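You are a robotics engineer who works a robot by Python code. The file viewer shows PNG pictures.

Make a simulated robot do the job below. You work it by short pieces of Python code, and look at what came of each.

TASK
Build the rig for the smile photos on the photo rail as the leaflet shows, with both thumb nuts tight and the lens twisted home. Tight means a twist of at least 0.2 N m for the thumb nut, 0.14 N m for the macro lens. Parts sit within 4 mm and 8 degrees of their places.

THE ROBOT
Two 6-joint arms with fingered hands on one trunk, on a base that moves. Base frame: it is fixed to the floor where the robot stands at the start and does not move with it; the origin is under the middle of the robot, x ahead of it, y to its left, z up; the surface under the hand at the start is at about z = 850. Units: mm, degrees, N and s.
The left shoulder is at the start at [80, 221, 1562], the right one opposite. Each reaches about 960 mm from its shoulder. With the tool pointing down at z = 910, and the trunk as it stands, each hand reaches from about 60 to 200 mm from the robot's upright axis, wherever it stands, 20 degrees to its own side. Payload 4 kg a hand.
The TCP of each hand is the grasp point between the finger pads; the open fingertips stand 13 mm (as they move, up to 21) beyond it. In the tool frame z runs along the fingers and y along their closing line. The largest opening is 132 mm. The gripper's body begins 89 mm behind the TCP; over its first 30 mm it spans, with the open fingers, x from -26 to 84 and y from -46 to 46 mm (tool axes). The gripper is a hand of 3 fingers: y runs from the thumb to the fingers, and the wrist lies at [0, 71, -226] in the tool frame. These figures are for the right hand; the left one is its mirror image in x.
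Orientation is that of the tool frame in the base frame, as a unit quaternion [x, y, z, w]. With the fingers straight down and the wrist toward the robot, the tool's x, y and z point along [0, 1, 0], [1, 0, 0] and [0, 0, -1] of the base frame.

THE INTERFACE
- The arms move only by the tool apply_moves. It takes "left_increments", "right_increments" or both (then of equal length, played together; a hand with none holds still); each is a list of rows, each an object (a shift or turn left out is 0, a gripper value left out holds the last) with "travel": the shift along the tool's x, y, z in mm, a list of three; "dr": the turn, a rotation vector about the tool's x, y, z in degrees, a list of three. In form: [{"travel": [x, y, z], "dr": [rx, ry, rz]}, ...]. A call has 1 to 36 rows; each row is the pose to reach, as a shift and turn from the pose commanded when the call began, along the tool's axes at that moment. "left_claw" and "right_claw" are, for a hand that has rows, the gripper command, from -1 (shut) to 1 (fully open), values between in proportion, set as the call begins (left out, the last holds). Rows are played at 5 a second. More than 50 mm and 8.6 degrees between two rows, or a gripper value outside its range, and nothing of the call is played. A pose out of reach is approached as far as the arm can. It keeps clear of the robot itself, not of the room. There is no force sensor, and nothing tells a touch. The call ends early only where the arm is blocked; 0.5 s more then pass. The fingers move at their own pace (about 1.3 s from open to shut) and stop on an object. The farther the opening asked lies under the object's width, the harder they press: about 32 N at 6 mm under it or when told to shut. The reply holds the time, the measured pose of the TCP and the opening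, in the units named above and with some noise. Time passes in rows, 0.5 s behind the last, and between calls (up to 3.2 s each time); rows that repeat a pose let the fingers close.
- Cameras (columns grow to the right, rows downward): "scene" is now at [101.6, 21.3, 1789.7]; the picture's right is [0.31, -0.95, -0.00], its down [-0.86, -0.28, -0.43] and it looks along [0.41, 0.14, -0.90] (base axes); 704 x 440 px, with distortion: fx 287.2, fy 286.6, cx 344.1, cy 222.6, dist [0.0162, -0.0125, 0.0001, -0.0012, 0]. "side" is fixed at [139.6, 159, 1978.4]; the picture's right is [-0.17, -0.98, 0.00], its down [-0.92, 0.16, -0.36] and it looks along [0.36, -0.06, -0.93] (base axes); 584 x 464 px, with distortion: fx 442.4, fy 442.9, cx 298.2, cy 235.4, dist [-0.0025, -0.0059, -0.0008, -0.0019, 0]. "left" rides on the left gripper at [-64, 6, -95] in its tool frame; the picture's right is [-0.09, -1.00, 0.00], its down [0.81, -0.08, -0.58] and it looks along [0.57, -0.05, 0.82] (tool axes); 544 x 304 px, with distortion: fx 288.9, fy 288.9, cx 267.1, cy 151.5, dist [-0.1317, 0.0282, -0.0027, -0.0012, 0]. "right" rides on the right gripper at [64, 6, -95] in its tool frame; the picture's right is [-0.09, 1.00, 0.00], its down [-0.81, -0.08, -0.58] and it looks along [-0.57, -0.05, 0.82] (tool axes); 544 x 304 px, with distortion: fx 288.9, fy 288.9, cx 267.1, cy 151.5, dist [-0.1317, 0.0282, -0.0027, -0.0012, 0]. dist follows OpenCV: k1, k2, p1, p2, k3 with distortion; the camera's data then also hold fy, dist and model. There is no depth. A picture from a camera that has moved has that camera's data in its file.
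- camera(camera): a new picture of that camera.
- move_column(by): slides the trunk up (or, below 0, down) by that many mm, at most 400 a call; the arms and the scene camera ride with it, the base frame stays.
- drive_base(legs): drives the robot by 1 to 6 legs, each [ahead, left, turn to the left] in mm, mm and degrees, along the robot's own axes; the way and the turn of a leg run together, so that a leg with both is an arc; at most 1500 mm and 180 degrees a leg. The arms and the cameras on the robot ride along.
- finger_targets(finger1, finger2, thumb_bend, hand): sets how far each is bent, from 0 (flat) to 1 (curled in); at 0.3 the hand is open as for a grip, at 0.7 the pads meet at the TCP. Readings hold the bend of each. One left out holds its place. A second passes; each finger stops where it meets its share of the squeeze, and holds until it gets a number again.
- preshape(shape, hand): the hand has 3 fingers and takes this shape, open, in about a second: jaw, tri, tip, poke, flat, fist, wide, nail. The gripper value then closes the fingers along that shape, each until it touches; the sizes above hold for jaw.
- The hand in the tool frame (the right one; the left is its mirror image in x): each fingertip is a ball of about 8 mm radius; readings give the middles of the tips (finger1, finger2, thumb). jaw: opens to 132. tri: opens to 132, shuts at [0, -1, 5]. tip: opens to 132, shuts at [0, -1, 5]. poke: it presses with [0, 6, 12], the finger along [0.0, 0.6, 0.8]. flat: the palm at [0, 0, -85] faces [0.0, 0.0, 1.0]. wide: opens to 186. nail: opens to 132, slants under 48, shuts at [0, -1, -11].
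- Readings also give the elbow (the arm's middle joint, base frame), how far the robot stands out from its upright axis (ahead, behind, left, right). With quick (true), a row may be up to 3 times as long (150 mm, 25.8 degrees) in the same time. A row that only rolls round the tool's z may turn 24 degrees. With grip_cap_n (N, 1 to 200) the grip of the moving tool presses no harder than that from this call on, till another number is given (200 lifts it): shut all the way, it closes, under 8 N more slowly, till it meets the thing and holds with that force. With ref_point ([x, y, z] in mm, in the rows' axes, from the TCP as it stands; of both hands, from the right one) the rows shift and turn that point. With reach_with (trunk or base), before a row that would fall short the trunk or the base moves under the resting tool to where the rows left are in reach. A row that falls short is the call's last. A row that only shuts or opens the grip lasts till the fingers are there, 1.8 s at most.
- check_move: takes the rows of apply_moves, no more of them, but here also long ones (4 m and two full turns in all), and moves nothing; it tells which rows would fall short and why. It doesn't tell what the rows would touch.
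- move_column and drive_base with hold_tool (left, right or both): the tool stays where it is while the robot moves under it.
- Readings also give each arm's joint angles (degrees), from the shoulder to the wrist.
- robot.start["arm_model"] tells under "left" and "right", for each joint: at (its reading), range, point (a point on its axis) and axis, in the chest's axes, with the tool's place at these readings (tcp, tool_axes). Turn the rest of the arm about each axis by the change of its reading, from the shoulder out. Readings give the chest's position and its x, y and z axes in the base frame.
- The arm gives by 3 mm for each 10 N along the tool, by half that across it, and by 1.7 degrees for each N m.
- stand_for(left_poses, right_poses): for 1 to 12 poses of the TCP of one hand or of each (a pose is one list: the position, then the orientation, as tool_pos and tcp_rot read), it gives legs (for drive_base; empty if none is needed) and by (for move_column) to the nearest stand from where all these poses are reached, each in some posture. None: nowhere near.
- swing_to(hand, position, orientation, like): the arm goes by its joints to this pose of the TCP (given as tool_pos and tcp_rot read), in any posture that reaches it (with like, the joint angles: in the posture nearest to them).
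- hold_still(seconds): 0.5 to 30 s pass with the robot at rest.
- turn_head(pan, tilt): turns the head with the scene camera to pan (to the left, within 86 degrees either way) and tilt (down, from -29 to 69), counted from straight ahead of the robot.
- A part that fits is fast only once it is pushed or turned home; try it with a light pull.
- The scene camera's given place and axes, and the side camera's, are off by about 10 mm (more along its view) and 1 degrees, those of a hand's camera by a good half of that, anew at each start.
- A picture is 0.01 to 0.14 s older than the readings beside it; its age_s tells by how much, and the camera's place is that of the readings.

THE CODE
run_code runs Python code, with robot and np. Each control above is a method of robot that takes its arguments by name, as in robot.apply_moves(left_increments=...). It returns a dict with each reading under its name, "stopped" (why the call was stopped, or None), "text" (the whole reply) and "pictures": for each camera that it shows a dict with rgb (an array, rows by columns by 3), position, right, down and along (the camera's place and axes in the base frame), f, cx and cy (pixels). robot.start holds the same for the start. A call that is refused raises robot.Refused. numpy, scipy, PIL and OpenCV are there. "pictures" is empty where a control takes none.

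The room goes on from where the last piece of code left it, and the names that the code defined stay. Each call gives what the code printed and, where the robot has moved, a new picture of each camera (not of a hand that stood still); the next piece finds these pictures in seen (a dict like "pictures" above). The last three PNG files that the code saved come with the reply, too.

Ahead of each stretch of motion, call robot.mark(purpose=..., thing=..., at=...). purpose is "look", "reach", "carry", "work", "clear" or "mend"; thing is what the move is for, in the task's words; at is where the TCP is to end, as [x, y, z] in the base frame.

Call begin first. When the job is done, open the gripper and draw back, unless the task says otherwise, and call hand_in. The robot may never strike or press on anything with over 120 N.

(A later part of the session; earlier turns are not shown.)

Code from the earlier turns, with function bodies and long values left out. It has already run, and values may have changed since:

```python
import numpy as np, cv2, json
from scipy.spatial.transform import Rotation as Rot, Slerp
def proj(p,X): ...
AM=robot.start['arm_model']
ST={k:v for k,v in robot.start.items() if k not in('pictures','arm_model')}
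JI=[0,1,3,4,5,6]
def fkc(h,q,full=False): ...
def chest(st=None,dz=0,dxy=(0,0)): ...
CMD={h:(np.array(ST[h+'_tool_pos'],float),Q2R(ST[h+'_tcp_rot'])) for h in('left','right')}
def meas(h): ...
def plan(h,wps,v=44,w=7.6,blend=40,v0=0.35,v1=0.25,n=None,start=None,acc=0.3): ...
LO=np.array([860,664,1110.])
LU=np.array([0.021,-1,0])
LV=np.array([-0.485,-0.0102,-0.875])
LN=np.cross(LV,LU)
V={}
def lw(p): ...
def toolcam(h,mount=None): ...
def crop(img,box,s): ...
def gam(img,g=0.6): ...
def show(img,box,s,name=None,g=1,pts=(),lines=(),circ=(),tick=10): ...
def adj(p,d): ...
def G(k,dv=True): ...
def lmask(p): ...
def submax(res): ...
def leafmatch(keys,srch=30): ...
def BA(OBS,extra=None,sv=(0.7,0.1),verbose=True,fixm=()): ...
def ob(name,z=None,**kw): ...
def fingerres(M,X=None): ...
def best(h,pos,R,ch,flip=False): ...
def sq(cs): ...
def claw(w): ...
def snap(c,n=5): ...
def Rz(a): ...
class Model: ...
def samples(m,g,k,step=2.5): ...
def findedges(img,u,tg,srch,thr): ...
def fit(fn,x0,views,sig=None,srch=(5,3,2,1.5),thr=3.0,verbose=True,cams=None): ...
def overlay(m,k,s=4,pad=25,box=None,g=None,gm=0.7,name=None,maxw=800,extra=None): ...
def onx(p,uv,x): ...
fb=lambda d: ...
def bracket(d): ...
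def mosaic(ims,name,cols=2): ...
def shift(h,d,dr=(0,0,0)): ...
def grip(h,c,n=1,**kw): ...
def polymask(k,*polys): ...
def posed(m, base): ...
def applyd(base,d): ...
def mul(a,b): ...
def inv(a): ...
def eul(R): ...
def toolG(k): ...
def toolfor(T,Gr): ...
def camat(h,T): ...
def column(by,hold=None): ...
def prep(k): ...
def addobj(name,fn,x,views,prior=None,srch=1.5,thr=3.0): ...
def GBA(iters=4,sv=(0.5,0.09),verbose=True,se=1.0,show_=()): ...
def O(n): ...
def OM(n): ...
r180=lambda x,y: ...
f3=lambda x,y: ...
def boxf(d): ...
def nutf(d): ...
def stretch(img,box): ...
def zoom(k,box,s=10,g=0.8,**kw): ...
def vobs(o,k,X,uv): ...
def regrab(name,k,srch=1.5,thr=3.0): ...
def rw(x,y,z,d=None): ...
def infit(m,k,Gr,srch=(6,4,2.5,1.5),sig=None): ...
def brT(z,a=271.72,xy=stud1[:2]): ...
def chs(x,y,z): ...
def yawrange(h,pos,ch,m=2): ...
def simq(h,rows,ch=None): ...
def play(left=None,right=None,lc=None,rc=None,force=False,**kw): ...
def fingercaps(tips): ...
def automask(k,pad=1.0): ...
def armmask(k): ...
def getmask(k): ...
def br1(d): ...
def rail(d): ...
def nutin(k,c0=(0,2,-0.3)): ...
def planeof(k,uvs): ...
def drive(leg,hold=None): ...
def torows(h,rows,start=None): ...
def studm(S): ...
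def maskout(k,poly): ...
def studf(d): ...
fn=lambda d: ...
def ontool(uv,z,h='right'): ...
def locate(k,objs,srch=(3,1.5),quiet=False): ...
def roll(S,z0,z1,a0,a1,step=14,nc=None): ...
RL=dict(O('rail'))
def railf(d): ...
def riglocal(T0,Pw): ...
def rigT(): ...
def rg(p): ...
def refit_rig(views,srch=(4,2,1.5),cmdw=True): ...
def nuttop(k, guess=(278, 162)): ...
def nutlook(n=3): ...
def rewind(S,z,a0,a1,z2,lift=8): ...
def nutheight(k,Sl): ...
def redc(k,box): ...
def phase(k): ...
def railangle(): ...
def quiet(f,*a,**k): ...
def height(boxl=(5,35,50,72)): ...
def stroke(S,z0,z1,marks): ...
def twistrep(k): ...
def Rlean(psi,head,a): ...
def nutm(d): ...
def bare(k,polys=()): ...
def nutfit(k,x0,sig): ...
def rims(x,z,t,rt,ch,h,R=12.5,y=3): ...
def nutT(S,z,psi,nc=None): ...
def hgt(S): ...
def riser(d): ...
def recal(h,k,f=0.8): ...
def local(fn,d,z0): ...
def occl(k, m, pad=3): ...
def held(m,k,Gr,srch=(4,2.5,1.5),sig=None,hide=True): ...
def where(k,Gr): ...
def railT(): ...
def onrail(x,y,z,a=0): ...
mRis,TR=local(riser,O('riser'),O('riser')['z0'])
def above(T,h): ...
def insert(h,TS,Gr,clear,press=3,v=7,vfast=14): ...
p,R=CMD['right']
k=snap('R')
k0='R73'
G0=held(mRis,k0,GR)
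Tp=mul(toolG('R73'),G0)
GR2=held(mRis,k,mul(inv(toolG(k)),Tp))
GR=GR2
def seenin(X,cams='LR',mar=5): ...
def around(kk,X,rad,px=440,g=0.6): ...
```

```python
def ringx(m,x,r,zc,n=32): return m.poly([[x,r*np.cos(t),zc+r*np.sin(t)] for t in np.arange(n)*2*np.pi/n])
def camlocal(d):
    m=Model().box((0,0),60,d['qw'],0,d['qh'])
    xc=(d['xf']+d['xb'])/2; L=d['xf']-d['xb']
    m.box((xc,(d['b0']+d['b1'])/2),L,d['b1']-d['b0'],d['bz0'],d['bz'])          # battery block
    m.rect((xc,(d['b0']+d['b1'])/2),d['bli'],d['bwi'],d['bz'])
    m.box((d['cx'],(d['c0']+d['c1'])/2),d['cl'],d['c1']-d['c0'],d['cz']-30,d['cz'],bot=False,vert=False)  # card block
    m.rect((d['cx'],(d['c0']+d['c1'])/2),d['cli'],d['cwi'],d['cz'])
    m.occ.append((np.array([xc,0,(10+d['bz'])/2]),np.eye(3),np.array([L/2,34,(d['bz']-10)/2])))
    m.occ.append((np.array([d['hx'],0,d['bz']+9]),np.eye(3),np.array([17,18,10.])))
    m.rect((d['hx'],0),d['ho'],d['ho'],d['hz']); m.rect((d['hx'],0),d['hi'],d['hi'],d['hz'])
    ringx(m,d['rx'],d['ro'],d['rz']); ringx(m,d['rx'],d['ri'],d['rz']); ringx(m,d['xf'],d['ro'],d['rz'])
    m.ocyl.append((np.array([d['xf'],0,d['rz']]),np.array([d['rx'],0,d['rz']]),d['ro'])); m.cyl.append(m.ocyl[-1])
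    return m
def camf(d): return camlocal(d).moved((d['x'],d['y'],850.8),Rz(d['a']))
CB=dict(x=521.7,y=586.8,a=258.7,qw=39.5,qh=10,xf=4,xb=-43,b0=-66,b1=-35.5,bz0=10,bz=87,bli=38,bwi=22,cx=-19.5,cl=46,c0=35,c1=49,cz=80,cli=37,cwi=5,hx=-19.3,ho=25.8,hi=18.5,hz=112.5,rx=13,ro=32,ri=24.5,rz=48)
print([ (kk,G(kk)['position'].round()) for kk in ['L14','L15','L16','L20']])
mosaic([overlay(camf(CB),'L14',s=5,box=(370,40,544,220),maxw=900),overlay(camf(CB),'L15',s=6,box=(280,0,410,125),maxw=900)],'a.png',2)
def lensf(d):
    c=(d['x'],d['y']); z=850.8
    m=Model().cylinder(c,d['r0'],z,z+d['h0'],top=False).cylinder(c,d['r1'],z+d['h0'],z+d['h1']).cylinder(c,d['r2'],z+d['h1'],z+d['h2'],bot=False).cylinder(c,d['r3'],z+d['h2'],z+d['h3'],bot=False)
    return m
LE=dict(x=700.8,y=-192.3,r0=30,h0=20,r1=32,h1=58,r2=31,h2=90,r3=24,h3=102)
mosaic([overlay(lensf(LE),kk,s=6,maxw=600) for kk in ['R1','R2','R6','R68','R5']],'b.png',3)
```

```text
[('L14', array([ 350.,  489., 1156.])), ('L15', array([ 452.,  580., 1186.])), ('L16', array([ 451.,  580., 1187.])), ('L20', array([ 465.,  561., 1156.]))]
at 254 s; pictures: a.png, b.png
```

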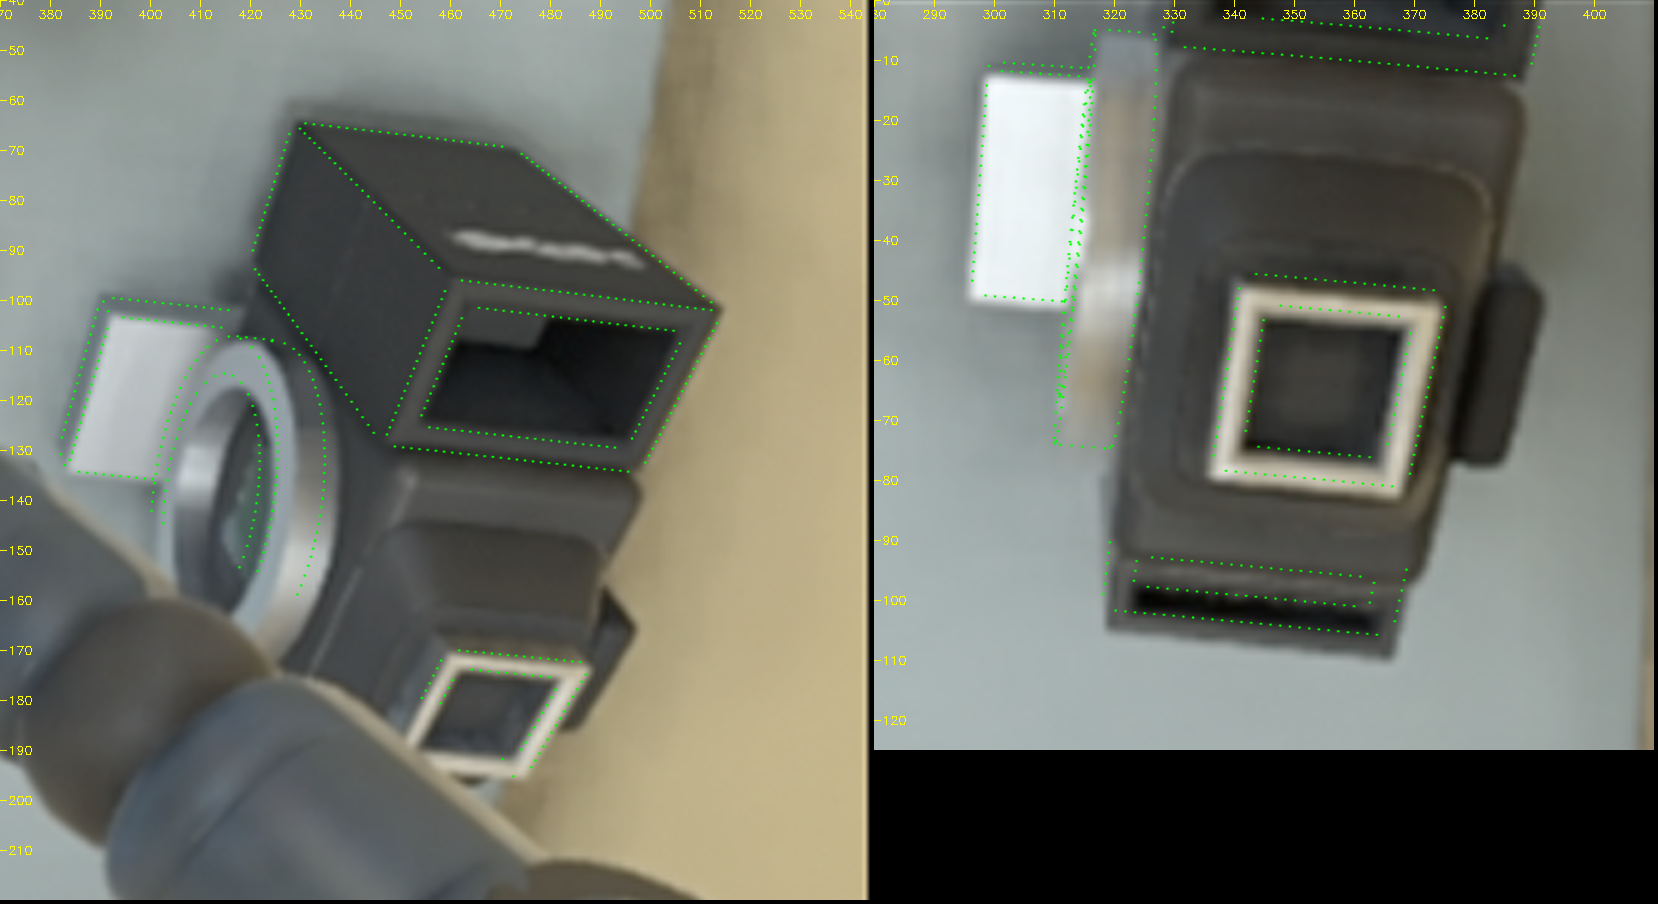

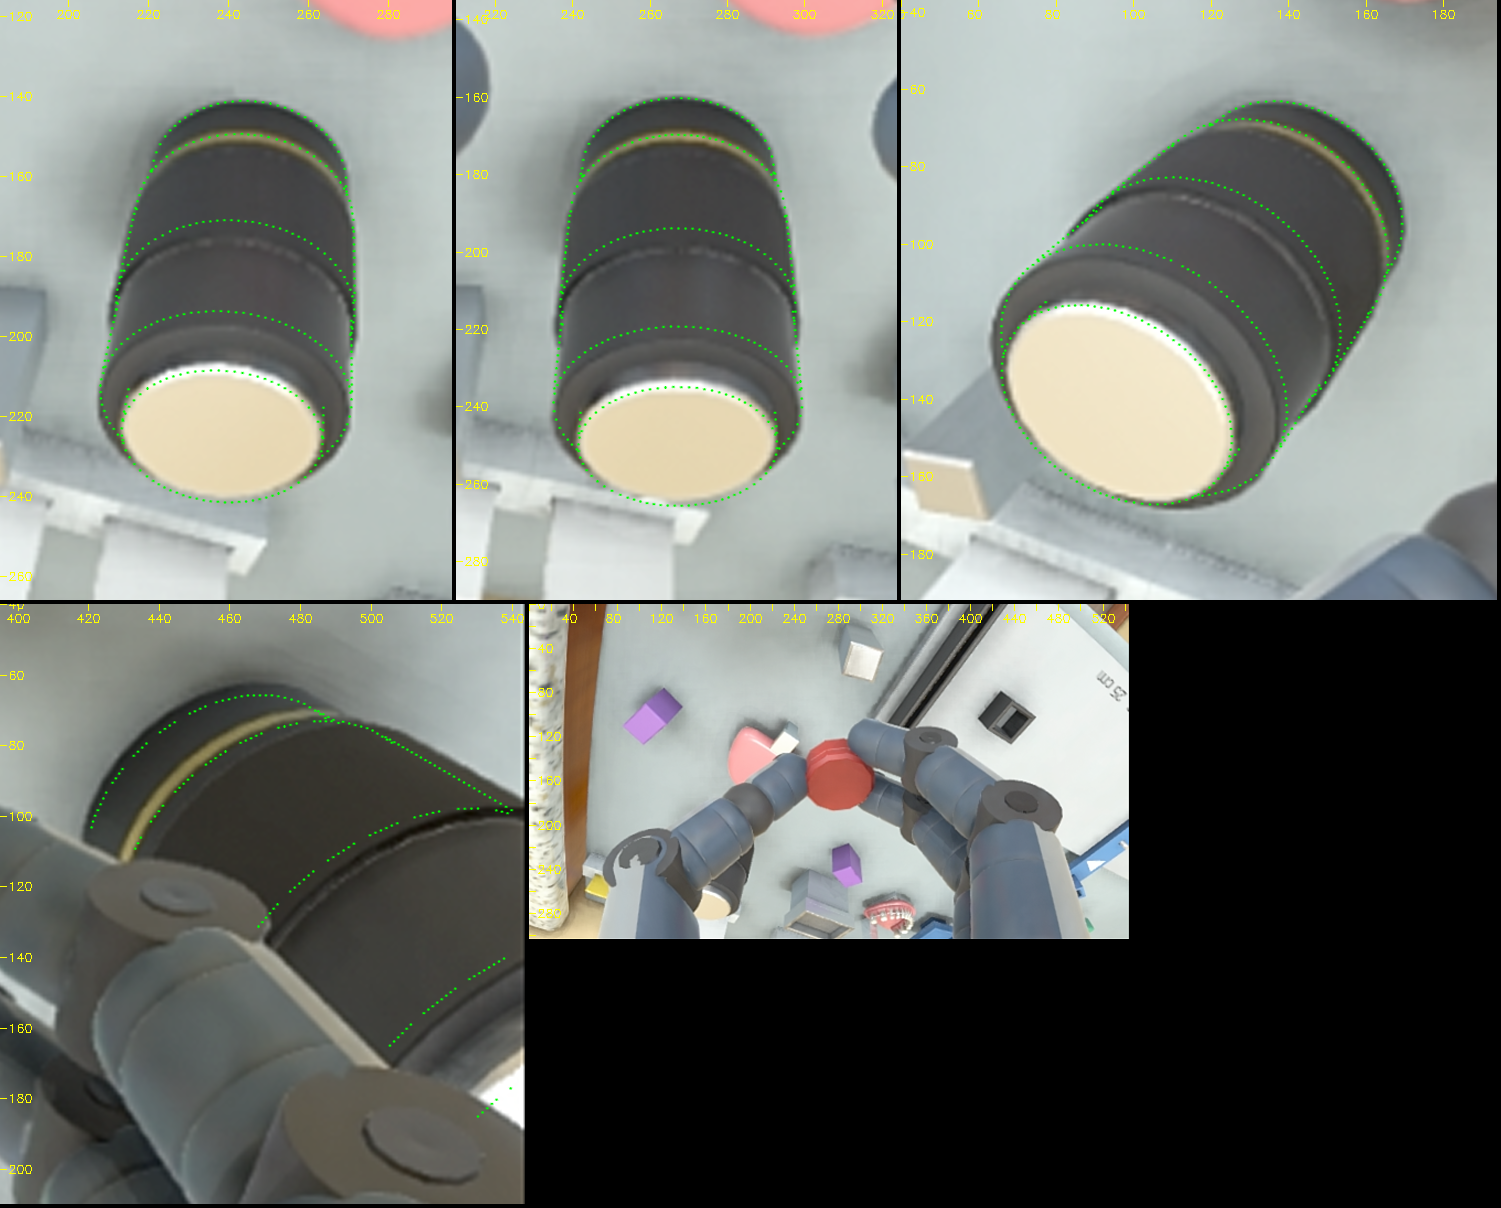

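```python
CB.update(c0=38,c1=53,rz=51,qw=40,a=258.7,y=586.5)
CB['x']+=1.0; CB['b0']-=1; CB['b1']-=1
sig={k_:2.0 for k_ in CB}; sig.update(qw=0.3,qh=0.3,bz0=0.5,x=5,y=5,cz=3)
CB=fit(camf,CB,['L14','L15','L20'],sig=sig,srch=(3,2,1.5),thr=2)
mosaic([overlay(camf(CB),'L14',s=5,box=(370,40,544,220),maxw=900),overlay(camf(CB),'L15',s=6,box=(280,0,410,125),maxw=900),overlay(camf(CB),'L20',s=6,box=(260,0,380,50),maxw=900)],'a.png',2)
LE.update(h1=66,h2=94,r2=30,h3=102,r3=23.5,h0=22)
LE=fit(lensf,LE,['R1','R2','R6','R68'],srch=(3,2,1.5),thr=2)
mosaic([overlay(lensf(LE),kk,s=6,maxw=600) for kk in ['R1','R2','R6','R68']],'b.png',3)
```

```text
x=522.45(0.16) y=586.33(0.21) a=257.92(0.17) qw=40.04(0.26) qh=9.99(0.28) xf=3.80(0.27) xb=-42.75(0.41) b0=-67.33(0.23) b1=-37.04(0.23) bz0=9.96(0.43) bz=86.61(0.39) bli=37.24(0.60) bwi=21.97(0.34) cx=-21.26(0.54) cl=46.11(0.67) c0=38.65(0.85) c1=50.68(0.94) cz=81.77(2.01) cli=37.92(1.02) cwi=4.51(0.28) hx=-19.18(0.27) ho=25.62(0.26) hi=18.45(0.29) hz=112.99(0.40) rx=12.09(0.25) ro=33.79(0.28) ri=24.84(0.36) rz=53.44(0.43) | n {'L14': (329, 331), 'L15': (326, 333), 'L20': (83, 85)} med 0.30
x=700.99(0.07) y=-192.33(0.06) r0=30.37(0.11) h0=24.24(0.29) r1=32.36(0.11) h1=65.60(0.22) r2=30.57(0.09) h2=94.38(0.14) r3=23.93(0.10) h3=100.11(0.13) | n {'R1': (196, 196), 'R2': (196, 196), 'R6': (265, 265), 'R68': (100, 123)} med 0.28
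at 254 s; pictures: a.png, b.png
```

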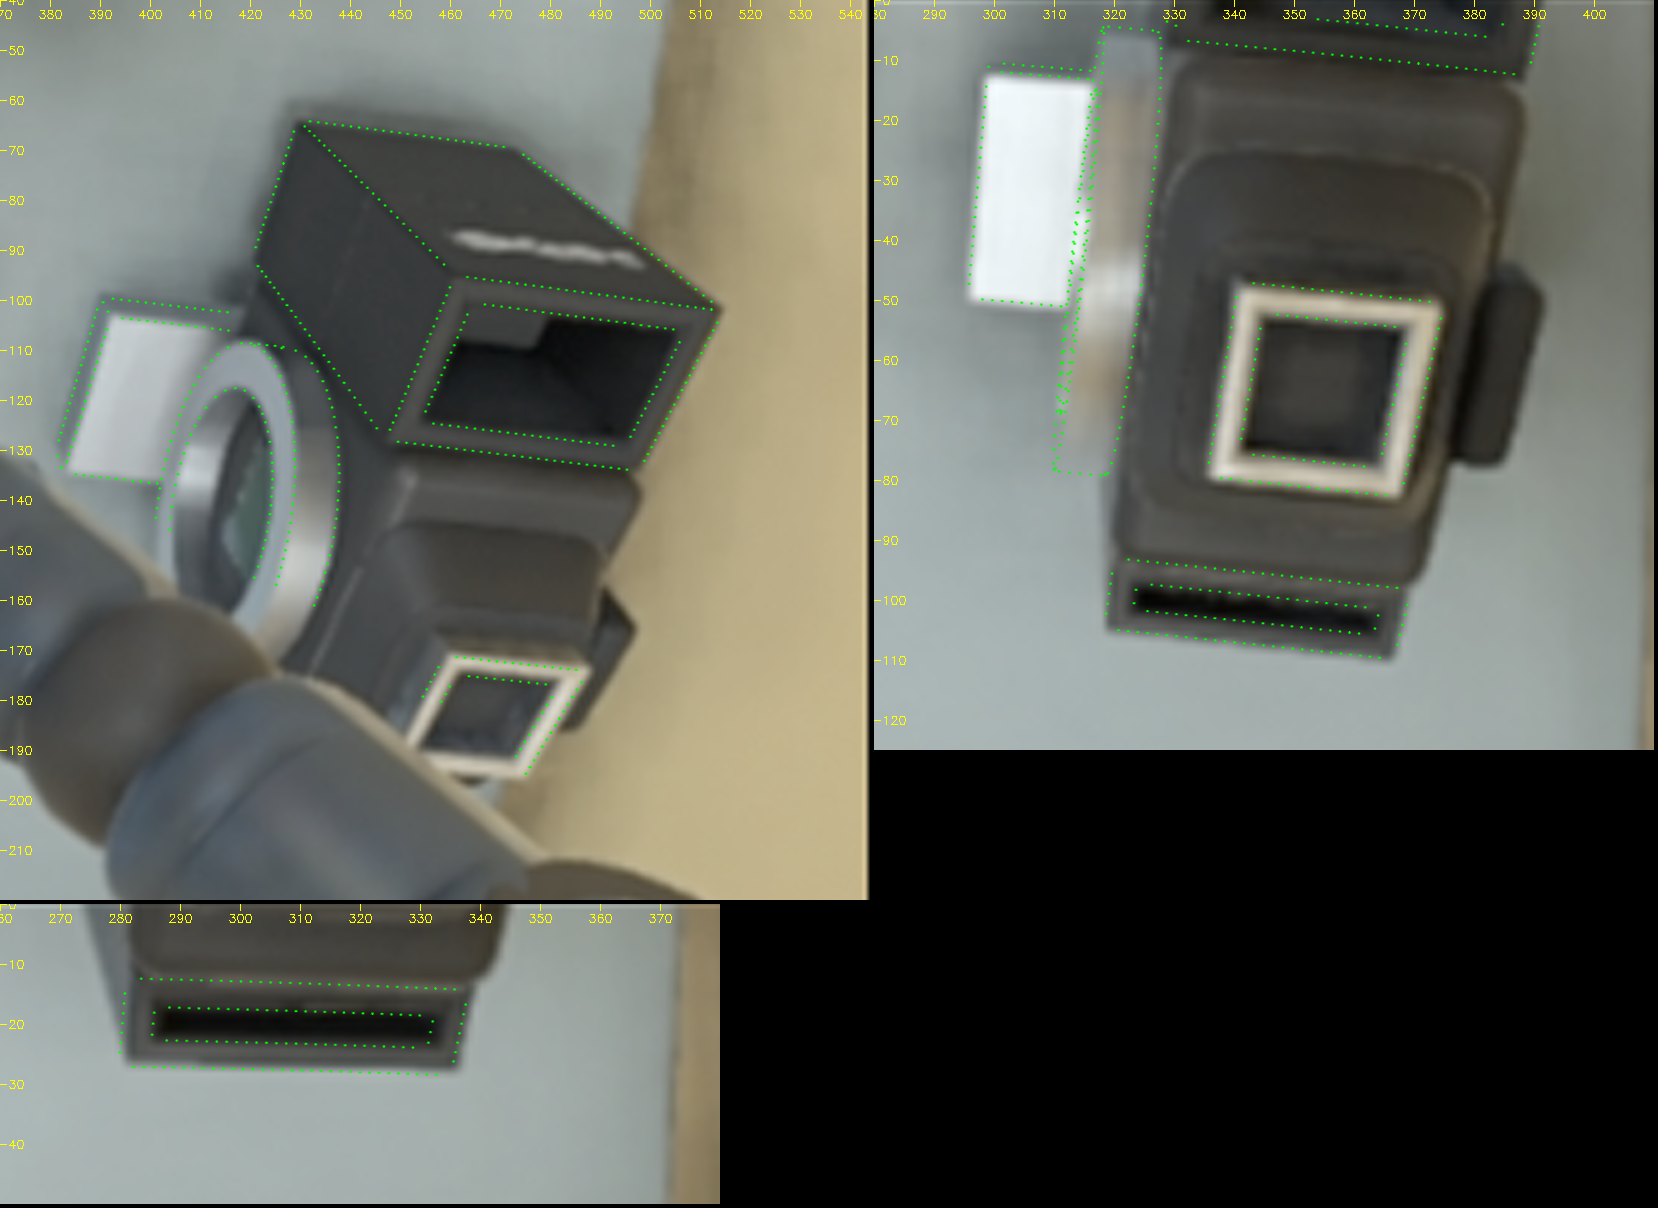

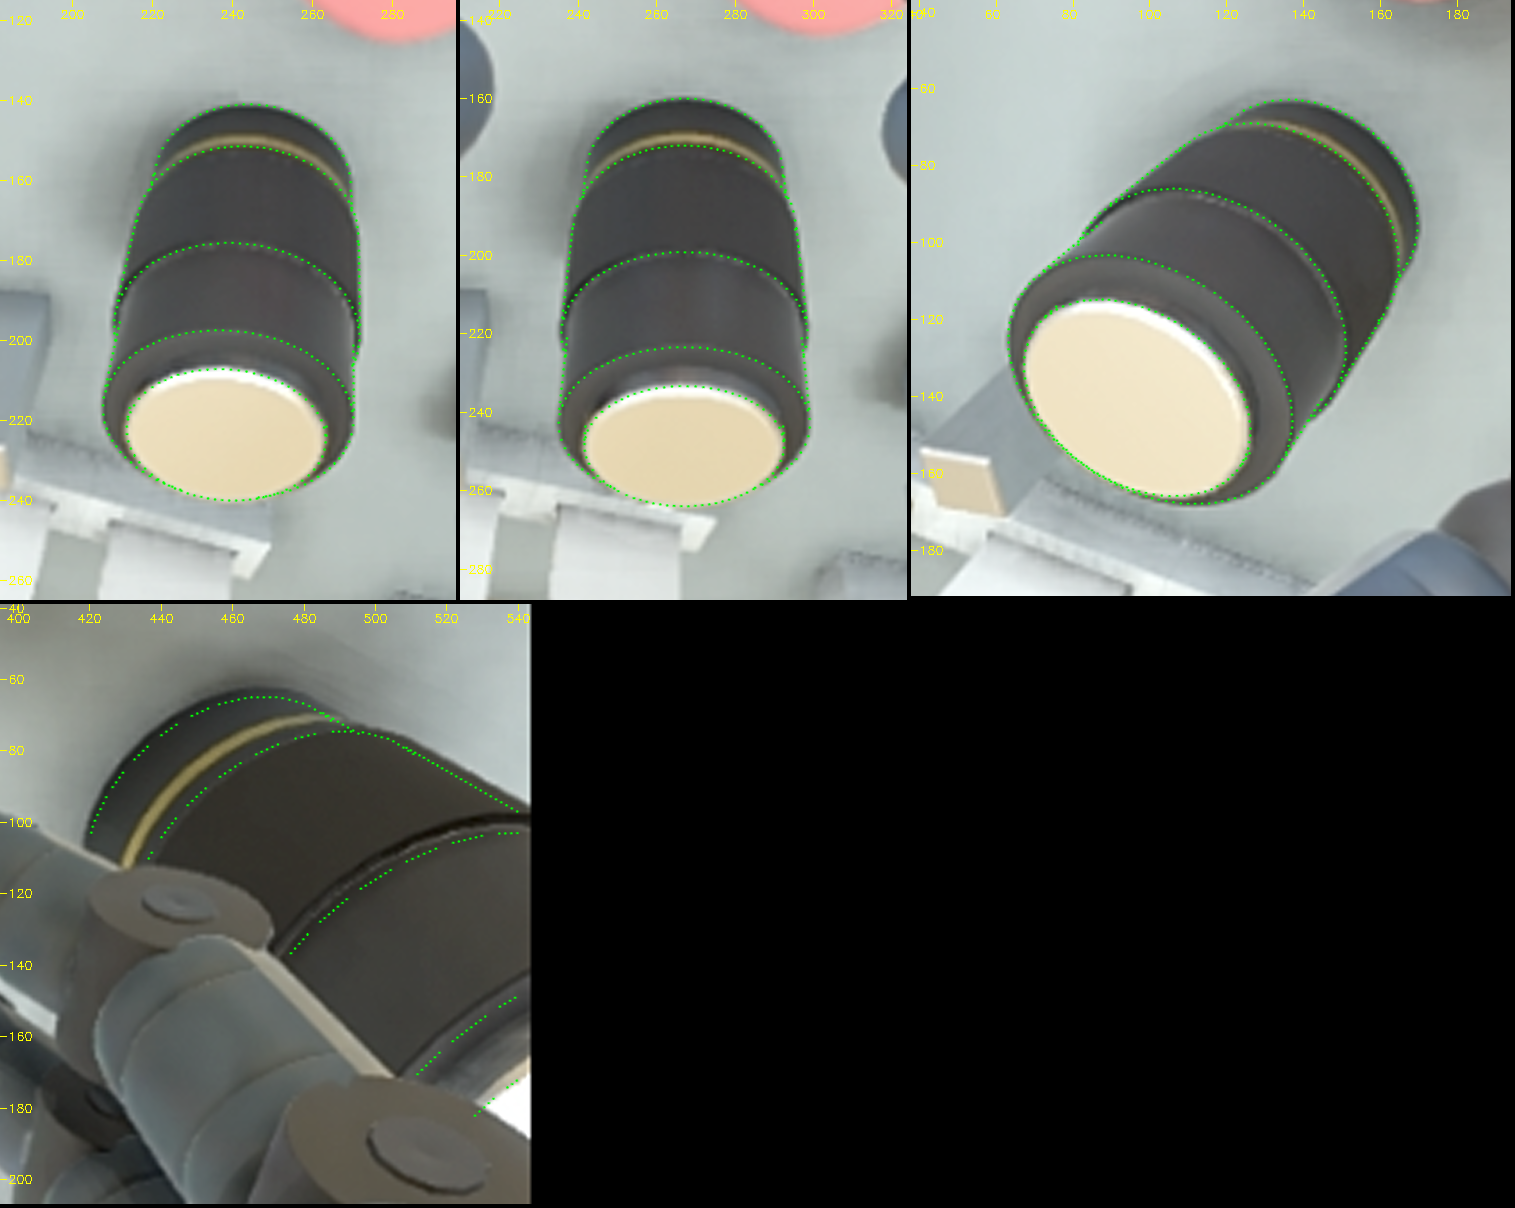

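```python
Xs_old=np.array([RL['x'],RL['y'],0])+Rz(RL['a'])@[RL['cx'],0,870]
lst=seenin(Xs_old); print(lst)
lst2=[a for a in seenin([410,332,870]) if a[0][0]=='R' and int(a[0][1:])>=38]; print(lst2)
```

```text
[('L8', [493, 238], 340), ('L9', [496, 199], 252), ('L10', [509, 211], 246), ('L11', [520, 221], 242), ('L12', [522, 221], 242), ('L13', [504, 179], 246), ('L14', [185, 77], 333), ('R7', [238, 244], 248), ('R8', [237, 280], 232), ('R9', [237, 281], 232), ('R12', [122, 251], 214), ('R13', [235, 288], 230), ('R14', [231, 283], 226), ('R16', [119, 246], 210), ('R17', [232, 282], 224), ('R20', [121, 246], 209), ('R21', [232, 283], 225), ('R22', [230, 285], 226), ('R23', [478, 208], 204), ('R26', [121, 245], 209), ('R27', [233, 284], 224), ('R28', [233, 284], 226), ('R29', [481, 208], 204), ('R33', [121, 246], 209), ('R34', [169, 270], 217), ('R35', [170, 269], 218), ('R36', [170, 269], 218), ('R37', [437, 218], 396), ('R40', [488, 152], 522), ('R41', [126, 209], 246), ('R42', [227, 274], 247), ('R44', [105, 251], 226), ('R46', [105, 254], 225), ('R48', [104, 252], 225), ('R49', [103, 257], 224), ('R55', [104, 256], 225), ('R56', [321, 299], 241), ('R57', [533, 183], 209), ('R67', [48, 189], 192), ('R70', [265, 35], 177), ('R71', [261, 50], 149), ('R72', [260, 49], 153), ('R73', [261, 51], 148), ('R74', [264, 52], 147)]
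[('R40', [506, 146], 536), ('R41', [163, 218], 240), ('R42', [261, 269], 236), ('R43', [32, 170], 192), ('R44', [147, 260], 220), ('R45', [40, 186], 194), ('R46', [148, 263], 219), ('R47', [38, 184], 193), ('R48', [147, 261], 219), ('R49', [146, 266], 219), ('R54', [37, 187], 193), ('R55', [147, 265], 219), ('R56', [352, 283], 227), ('R65', [23, 157], 188), ('R66', [22, 158], 187), ('R67', [81, 224], 204), ('R70', [275, 82], 185), ('R71', [272, 103], 159), ('R72', [271, 100], 163), ('R73', [273, 104], 158), ('R74', [276, 106], 157)]
at 254 s; pictures: none, as the robot has not moved
```

```python
def sockf(d):
    m=Model().box((0,0),d['L'],d['W'],d['z0'],d['z1'],occ=False)
    m.rect((0,0),d['li'],d['wi'],d['zf']); m.rect((0,0),d['li']+2*d['ch'],d['wi']+2*d['ch'],d['z1'])
    for sx in(-1,1):
        m.occ.append((np.array([sx*(d['L']+d['li'])/4,0,(d['z0']+d['z1']-1)/2]),np.eye(3),np.array([(d['L']-d['li'])/4,d['W']/2,(d['z1']-1-d['z0'])/2])))
        m.occ.append((np.array([0,sx*(d['W']+d['wi'])/4,(d['z0']+d['z1']-1)/2]),np.eye(3),np.array([d['L']/2,(d['W']-d['wi'])/4,(d['z1']-1-d['z0'])/2])))
    return m.moved((d['x'],d['y'],0),Rz(d['a']))
SK=dict(x=Xs_old[0],y=Xs_old[1],a=RL['a'],L=67.6,W=48,z0=864.5,z1=882.6,li=60.6,wi=40.8,zf=864.5,ch=0.7)
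SK2=dict(SK,x=409.6,y=332.2,a=283.5)
ims=[overlay(sockf(SK),kk,s=6,maxw=590,pad=10) for kk in ['L14','L13','R7','R13','R23']]+[overlay(sockf(SK2),kk,s=6,maxw=590,pad=10) for kk in ['R42','R70','R40','R56']]
mosaic(ims,'a.png',3)
```

```text
at 254 s; pictures: a.png
```

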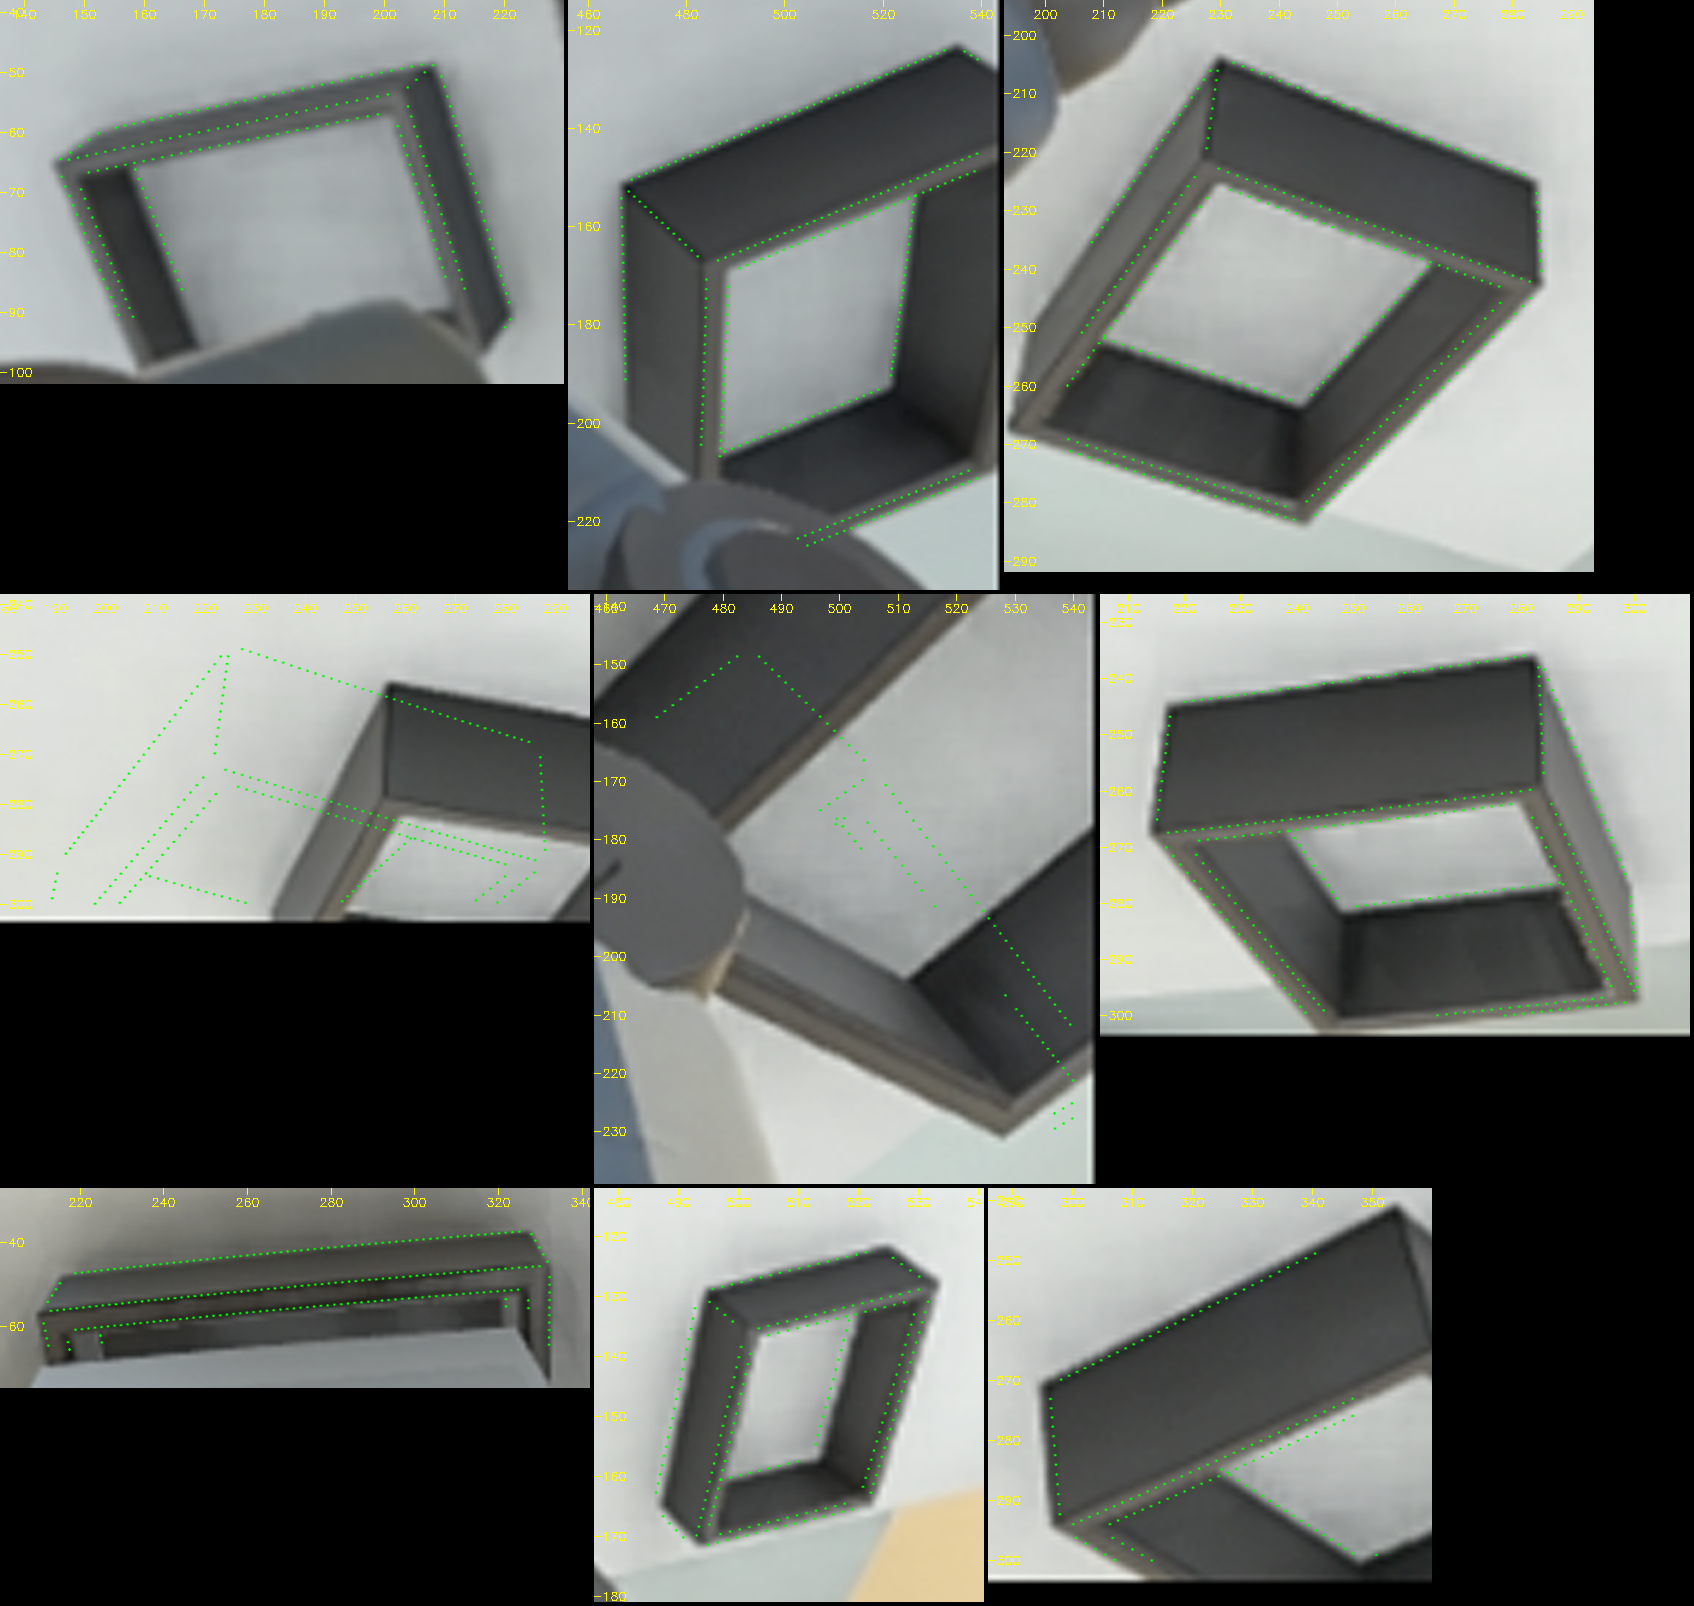

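```python
p,R=CMD['right']
robot.mark(purpose='work',thing='riser',at=[409.5,334.5,922.5])
play(right=plan('right',[(np.array([409.4,334.3,922.7]),R)],v=7,v0=1,v1=0.5))
k=snap('R'); GR2=held(mRis,k,GR); locate(k,['railonly']); where(k,GR2); print(GR2[0])
mosaic([zoom('R74',(180,40,380,130),6),zoom(k,(180,40,380,130),6)],'b.png',1)
```

```text
t 255.6
 right pos [410.1 334.  923.2] err [ 0.7 -0.3  0.5] rot err [-0.01 -0.19 -0.2 ] psi -77.1 w 62.4 q [-56.  22.  76.  30. -70. 130.]
R75 tool [409.54 333.93 923.17] -cmd [ 0.14 -0.37  0.47] [ 0.05 -0.2  -0.16]
x=0.09(0.11) y=0.61(0.18) z=-1.23(0.11) rx=0.51(0.24) ry=0.12(0.09) rz=-0.04(0.16) | n {'R75h': (452, 454)} med 0.27
 located R75 [409.27 334.72 923.17] -cmd [-0.13  0.42  0.47] [ 0.15 -0.21 -0.11] n 117 med 0.18
  part [409.9  332.2  870.31] [103.33   0.12   0.27]
[-0.06  2.31 52.88]
at 256 s; pictures: scene, right, side, b.png
```

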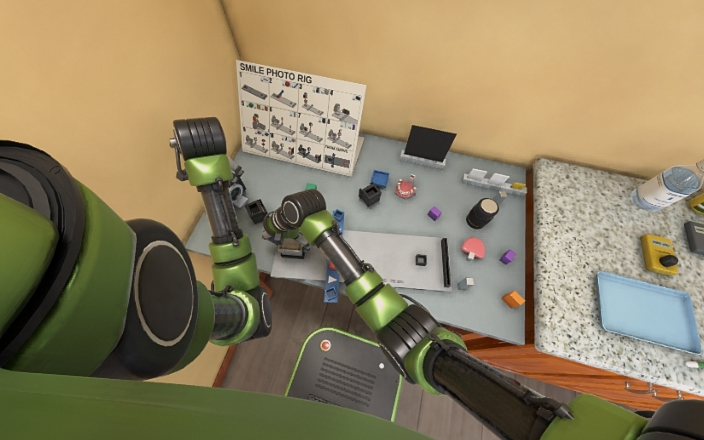

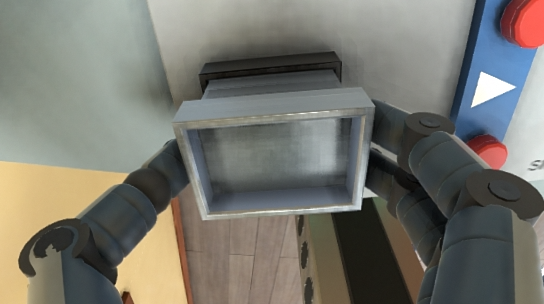

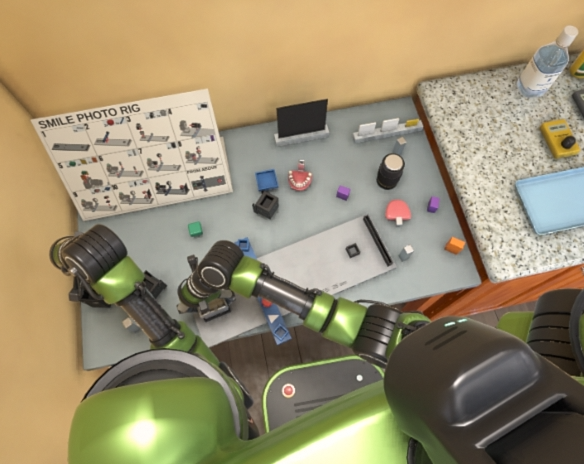

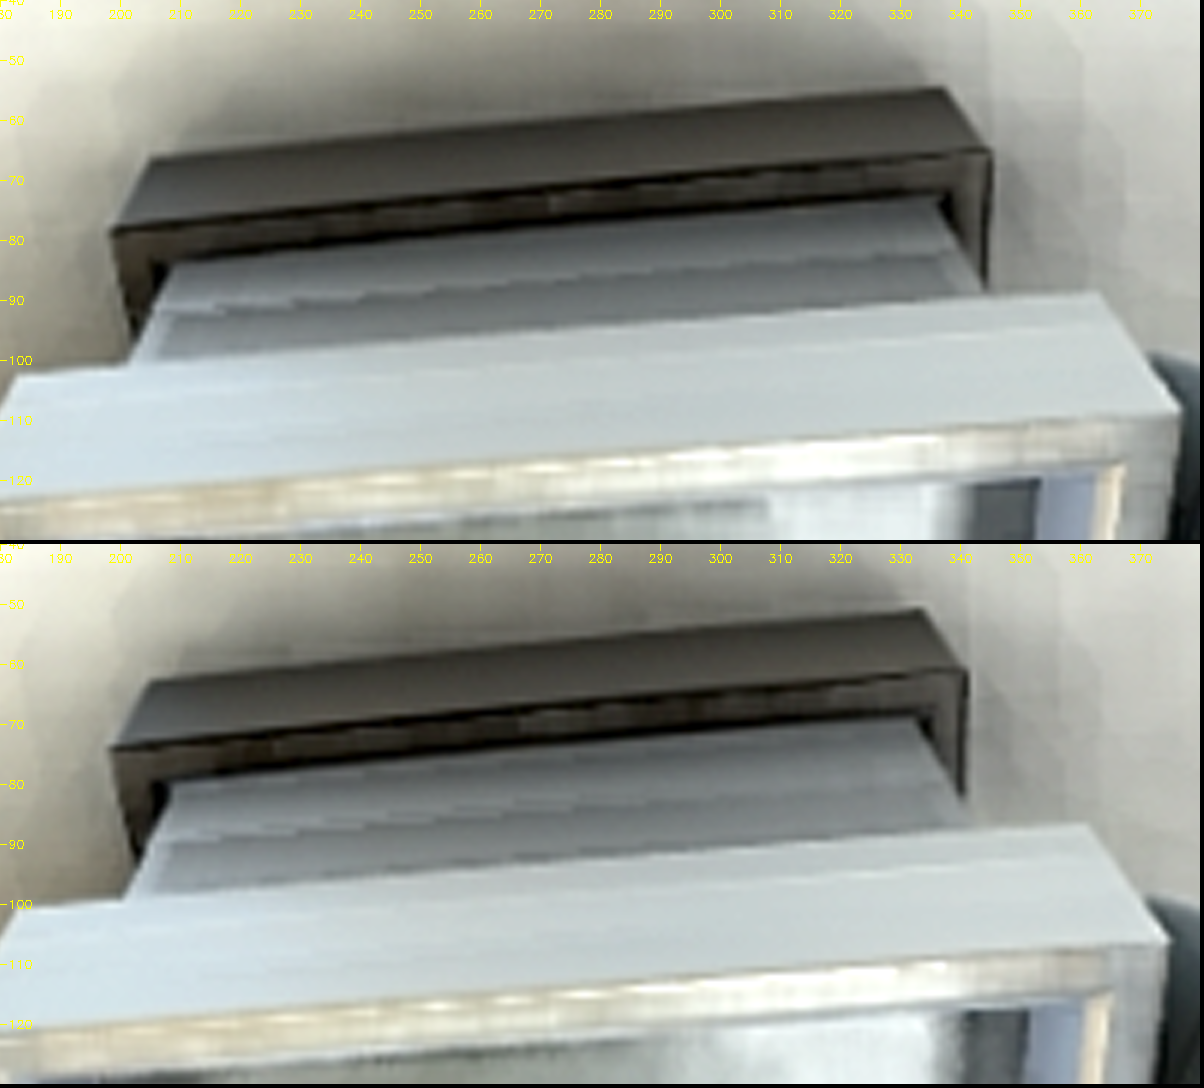

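```python
for h in('left','right'):
    print(h,json.dumps(AM[h])[:1500])
```

```text
left {"at": [0.0, 36.65, 0.0, 56.69, 0.0, -104.54, -0.01], "range": [[-107.0, 107.0], [-66.0, 124.0], [0.0, 0.0], [2.0, 147.0], [-164.0, 164.0], [-115.0, 115.0], [-172.0, 172.0]], "point": [[73.7, 220.9, 104.0], [74.1, 220.9, 0.4], [141.6, 220.9, -89.6], [329.5, 220.9, -276.8], [441.0, 220.9, -307.9], [673.2, 220.9, -293.5], [659.8, 220.9, -362.2]], "axis": [[-0.0038, 0.0001, 1.0], [-0.0001, -1.0, 0.0001], [0.0, 0.0, 0.0], [-0.0001, -1.0, 0.0001], [-0.9981, 0.0, -0.062], [0.0, -1.0, 0.0], [0.1906, 0.0, 0.9817]], "slides": [false, false, false, false, false, false, false], "tcp": [720.7, 220.9, -525.1], "tool_axes": [[0.0001, 1.0, 0.0], [0.8745, -0.0001, 0.485], [0.485, -0.0001, -0.8745]]}
right {"at": [2.44, 46.7, 0.0, 29.54, -1.74, -116.07, -2.64], "range": [[-107.0, 107.0], [-66.0, 124.0], [0.0, 0.0], [2.0, 147.0], [-164.0, 164.0], [-115.0, 115.0], [-172.0, 172.0]], "point": [[73.7, -220.7, 104.0], [74.1, -220.7, 0.4], [156.2, -224.2, -76.4], [373.6, -233.5, -228.0], [471.1, -237.6, -290.5], [696.9, -247.3, -345.0], [652.3, -247.3, -398.9]], "axis": [[0.0038, -0.0001, -1.0], [-0.0426, -0.9991, -0.0001], [0.0, 0.0, 0.0], [-0.0426, -0.9991, -0.0001], [0.9713, -0.0414, -0.2342], [-0.0355, -0.9989, 0.0295], [-0.6381, 0.0, -0.7699]], "slides": [false, false, false, false, false, false, false], "tcp": [627.6, -247.3, -571.0], "tool_axes": [[0.0, 1.0, -0.0001], [1.0, 0.0, 0.0061], [0.0061, -0.0001, -1.0]]}
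at 256 s; pictures: none, as the robot has not moved
```

```python
def _pre(h):
    A=AM[h]; P_=np.array(A['point']); ax=np.array(A['axis']); at=np.array(A['at']); Ta=np.array(A['tool_axes']).T; tcp=np.array(A['tcp'])
    T,Ar,pts,axs=fkc(h,np.zeros(7),True)
    return dict(T=T,A=Ar,pts=np.array(pts),axs=np.array(axs))
PRE={h:_pre(h) for h in('left','right')}
for h in PRE: print(h,PRE[h]['pts'].round(1),PRE[h]['axs'].round(3),PRE[h]['T'],PRE[h]['A'])
```

```text
left [[  73.7  220.9  104. ]
 [  74.1  220.9    0.4]
 [ 113.5  220.9 -374.5]
 [  76.   220.9 -484. ]
 [  76.8  220.9 -716.6]
 [  77.   220.9 -786.6]] [[-0.  0.  1.]
 [-0. -1.  0.]
 [-0. -1.  0.]
 [-0.  0.  1.]
 [-0. -1.  0.]
 [-0.  0.  1.]] [ 168.42  220.91 -934.56] [[ 0.    0.76  0.65]
 [ 1.   -0.   -0.  ]
 [ 0.    0.65 -0.76]]
right [[  73.7 -220.7  104. ]
 [  74.1 -220.7    0.4]
 [ 113.5 -220.8 -374.4]
 [  76.  -220.7 -484.1]
 [  76.8 -220.8 -716.5]
 [  77.1 -220.8 -786.5]] [[ 0. -0. -1.]
 [-0. -1.  0.]
 [-0. -1.  0.]
 [ 0. -0. -1.]
 [ 0. -1.  0.]
 [ 0. -0. -1.]] [ 168.46 -220.82 -934.43] [[-0.    0.76  0.65]
 [ 1.    0.   -0.  ]
 [-0.    0.65 -0.76]]
at 256 s; pictures: none, as the robot has not moved
```

```python
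RNG=np.array(AM['left']['range'])[JI]
def _ry(a): c,s=np.cos(a),np.sin(a); return np.array([[c,0,s],[0,1,0],[-s,0,c]])
def _rz(a): c,s=np.cos(a),np.sin(a); return np.array([[c,-s,0],[s,c,0],[0,0,1.]])
WT=PRE['left']['A'].T@(PRE['left']['pts'][4]-PRE['left']['T'])
def aik(h,pos,R,ch,flip=False):
    pr=PRE[h]; sg=1 if h=='left' else -1; c,C=ch; Rc=C.T@R; W=C.T@(pos+R@WT-c)-pr['pts'][1]
    q1=np.arctan2(W[1],W[0]); r=np.hypot(W[0],W[1]); u=pr['pts'][2]-pr['pts'][1]; f=pr['pts'][4]-pr['pts'][2]
    L1=np.hypot(u[0],u[2]); L2=np.hypot(f[0],f[2]); D=np.hypot(r,W[2]); ce=(D*D-L1*L1-L2*L2)/(2*L1*L2)
    if abs(ce)>1: return None
    e=np.arccos(ce); au=np.arctan2(r,-W[2])-np.arctan2(L2*np.sin(e),L1+L2*ce)
    q2=au-np.arctan2(u[0],-u[2]); q4=au+e-np.arctan2(f[0],-f[2])-q2
    M=(_rz(q1)@_ry(-(q2+q4))).T@Rc@pr['A'].T     # = Rz(a) Ry(b) Rz(c)
    b=np.arccos(np.clip(M[2,2],-1,1)); a=np.arctan2(M[1,2],M[0,2]); cc=np.arctan2(M[2,1],-M[2,0])
    if flip: b=-b; a+=np.pi; cc+=np.pi
    q=np.degrees([q1*sg,q2,q4,a*sg,-b,cc*sg]); return (q+180)%360-180
def amar(q): return -99 if q is None else min(np.min(q-RNG[:,0]),np.min(RNG[:,1]-q),(q[2]-15))
for h in('left','right'): print(aik(h,*meas(h),chest()).round(1),np.array(ST[h+'_joint angles'])[JI])
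def chb(x,y,z,hd=0): return np.array([x,y-3.5,z],float),Rz(hd)
TSock=(np.array([409.9,332.4,917.3]),Rz(283.5))      # camera body's frame when seated
def oncam(T,a,y,z): return mul(T,(np.array([CB['xf']+a,y,CB['rz']+z]),np.eye(3)))[0]
def Rx(a): return Rot.from_euler('x',a,degrees=True).as_matrix()
def Ry(a): return Rot.from_euler('y',a,degrees=True).as_matrix()
def lens_tool(T,gam,th=12,H=54,out=0):
    # right tool with the lens on the axis; gam = twist (clockwise seen from the model side)
    R0=np.array([[-1,0,0],[0,1,0],[0,0,-1.]])       # x to the mount, y to the card side, z down
    Rl=Rx(-gam)@Ry(-th)@R0
    return oncam(T,102.7-H+out,0,0),T[1]@Rl
X=lens_tool(TSock,30); print(X[0],X[1].round(2))
for bx,by in[(57,60),(100,60),(100,-50),(100,180),(100,280)]:
  for cz in(1400,1500,1587):
    print(bx,by,cz,[int(amar(aik('right',*lens_tool(TSock,g_),chb(bx,by,cz)))) for g_ in range(-40,61,10)])
```

```text
[  30.     2.5  127.5  -23.3  -87.3 -138.4] [  30.2    2.   128.6  -23.1  -88.  -138.8]
[-55.7  21.9  74.8  29.9 -69.9 129.1] [-56.1  21.5  76.   29.5 -70.5 129.9]
[422.16 281.35 970.74] [[-0.33  0.84 -0.43]
 [ 0.93  0.2  -0.32]
 [-0.18 -0.5  -0.85]]
57 60 1400 [-8, -13, -18, -21, -23, -24, -21, -99, -99, -99, -99]
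57 60 1500 [7, 1, -3, -7, -8, -99, -99, -99, -99, -99, -99]
57 60 1587 [22, 16, 12, 10, -99, -99, -99, -99, -99, -99, -99]
100 60 1400 [-9, -15, -19, -22, -24, -26, -26, -99, -99, -99, -99]
100 60 1500 [5, 0, -4, -8, -10, -11, -99, -99, -99, -99, -99]
100 60 1587 [20, 14, 9, 6, 7, -99, -99, -99, -99, -99, -99]
100 -50 1400 [0, -2, -5, -6, 0, -99, -99, -99, -99, -99, -99]
100 -50 1500 [17, 13, 12, -99, -99, -99, -99, -99, -99, -99, -99]
100 -50 1587 [-99, -99, -99, -99, -99, -99, -99, -99, -99, -99, -99]
100 180 1400 [-15, -22, -28, -33, -36, -39, -40, -41, -42, -42, -99]
100 180 1500 [1, -6, -13, -18, -23, -26, -29, -29, -99, -99, -99]
100 180 1587 [15, 7, 0, -5, -9, -12, -13, -99, -99, -99, -99]
100 280 1400 [-15, -25, -33, -40, -44, -48, -50, -51, -51, -51, -52]
100 280 1500 [2, -7, -16, -23, -30, -35, -38, -41, -42, -41, -99]
100 280 1587 [16, 7, -1, -9, -16, -21, -24, -25, -99, -99, -99]
at 256 s; pictures: none, as the robot has not moved
```

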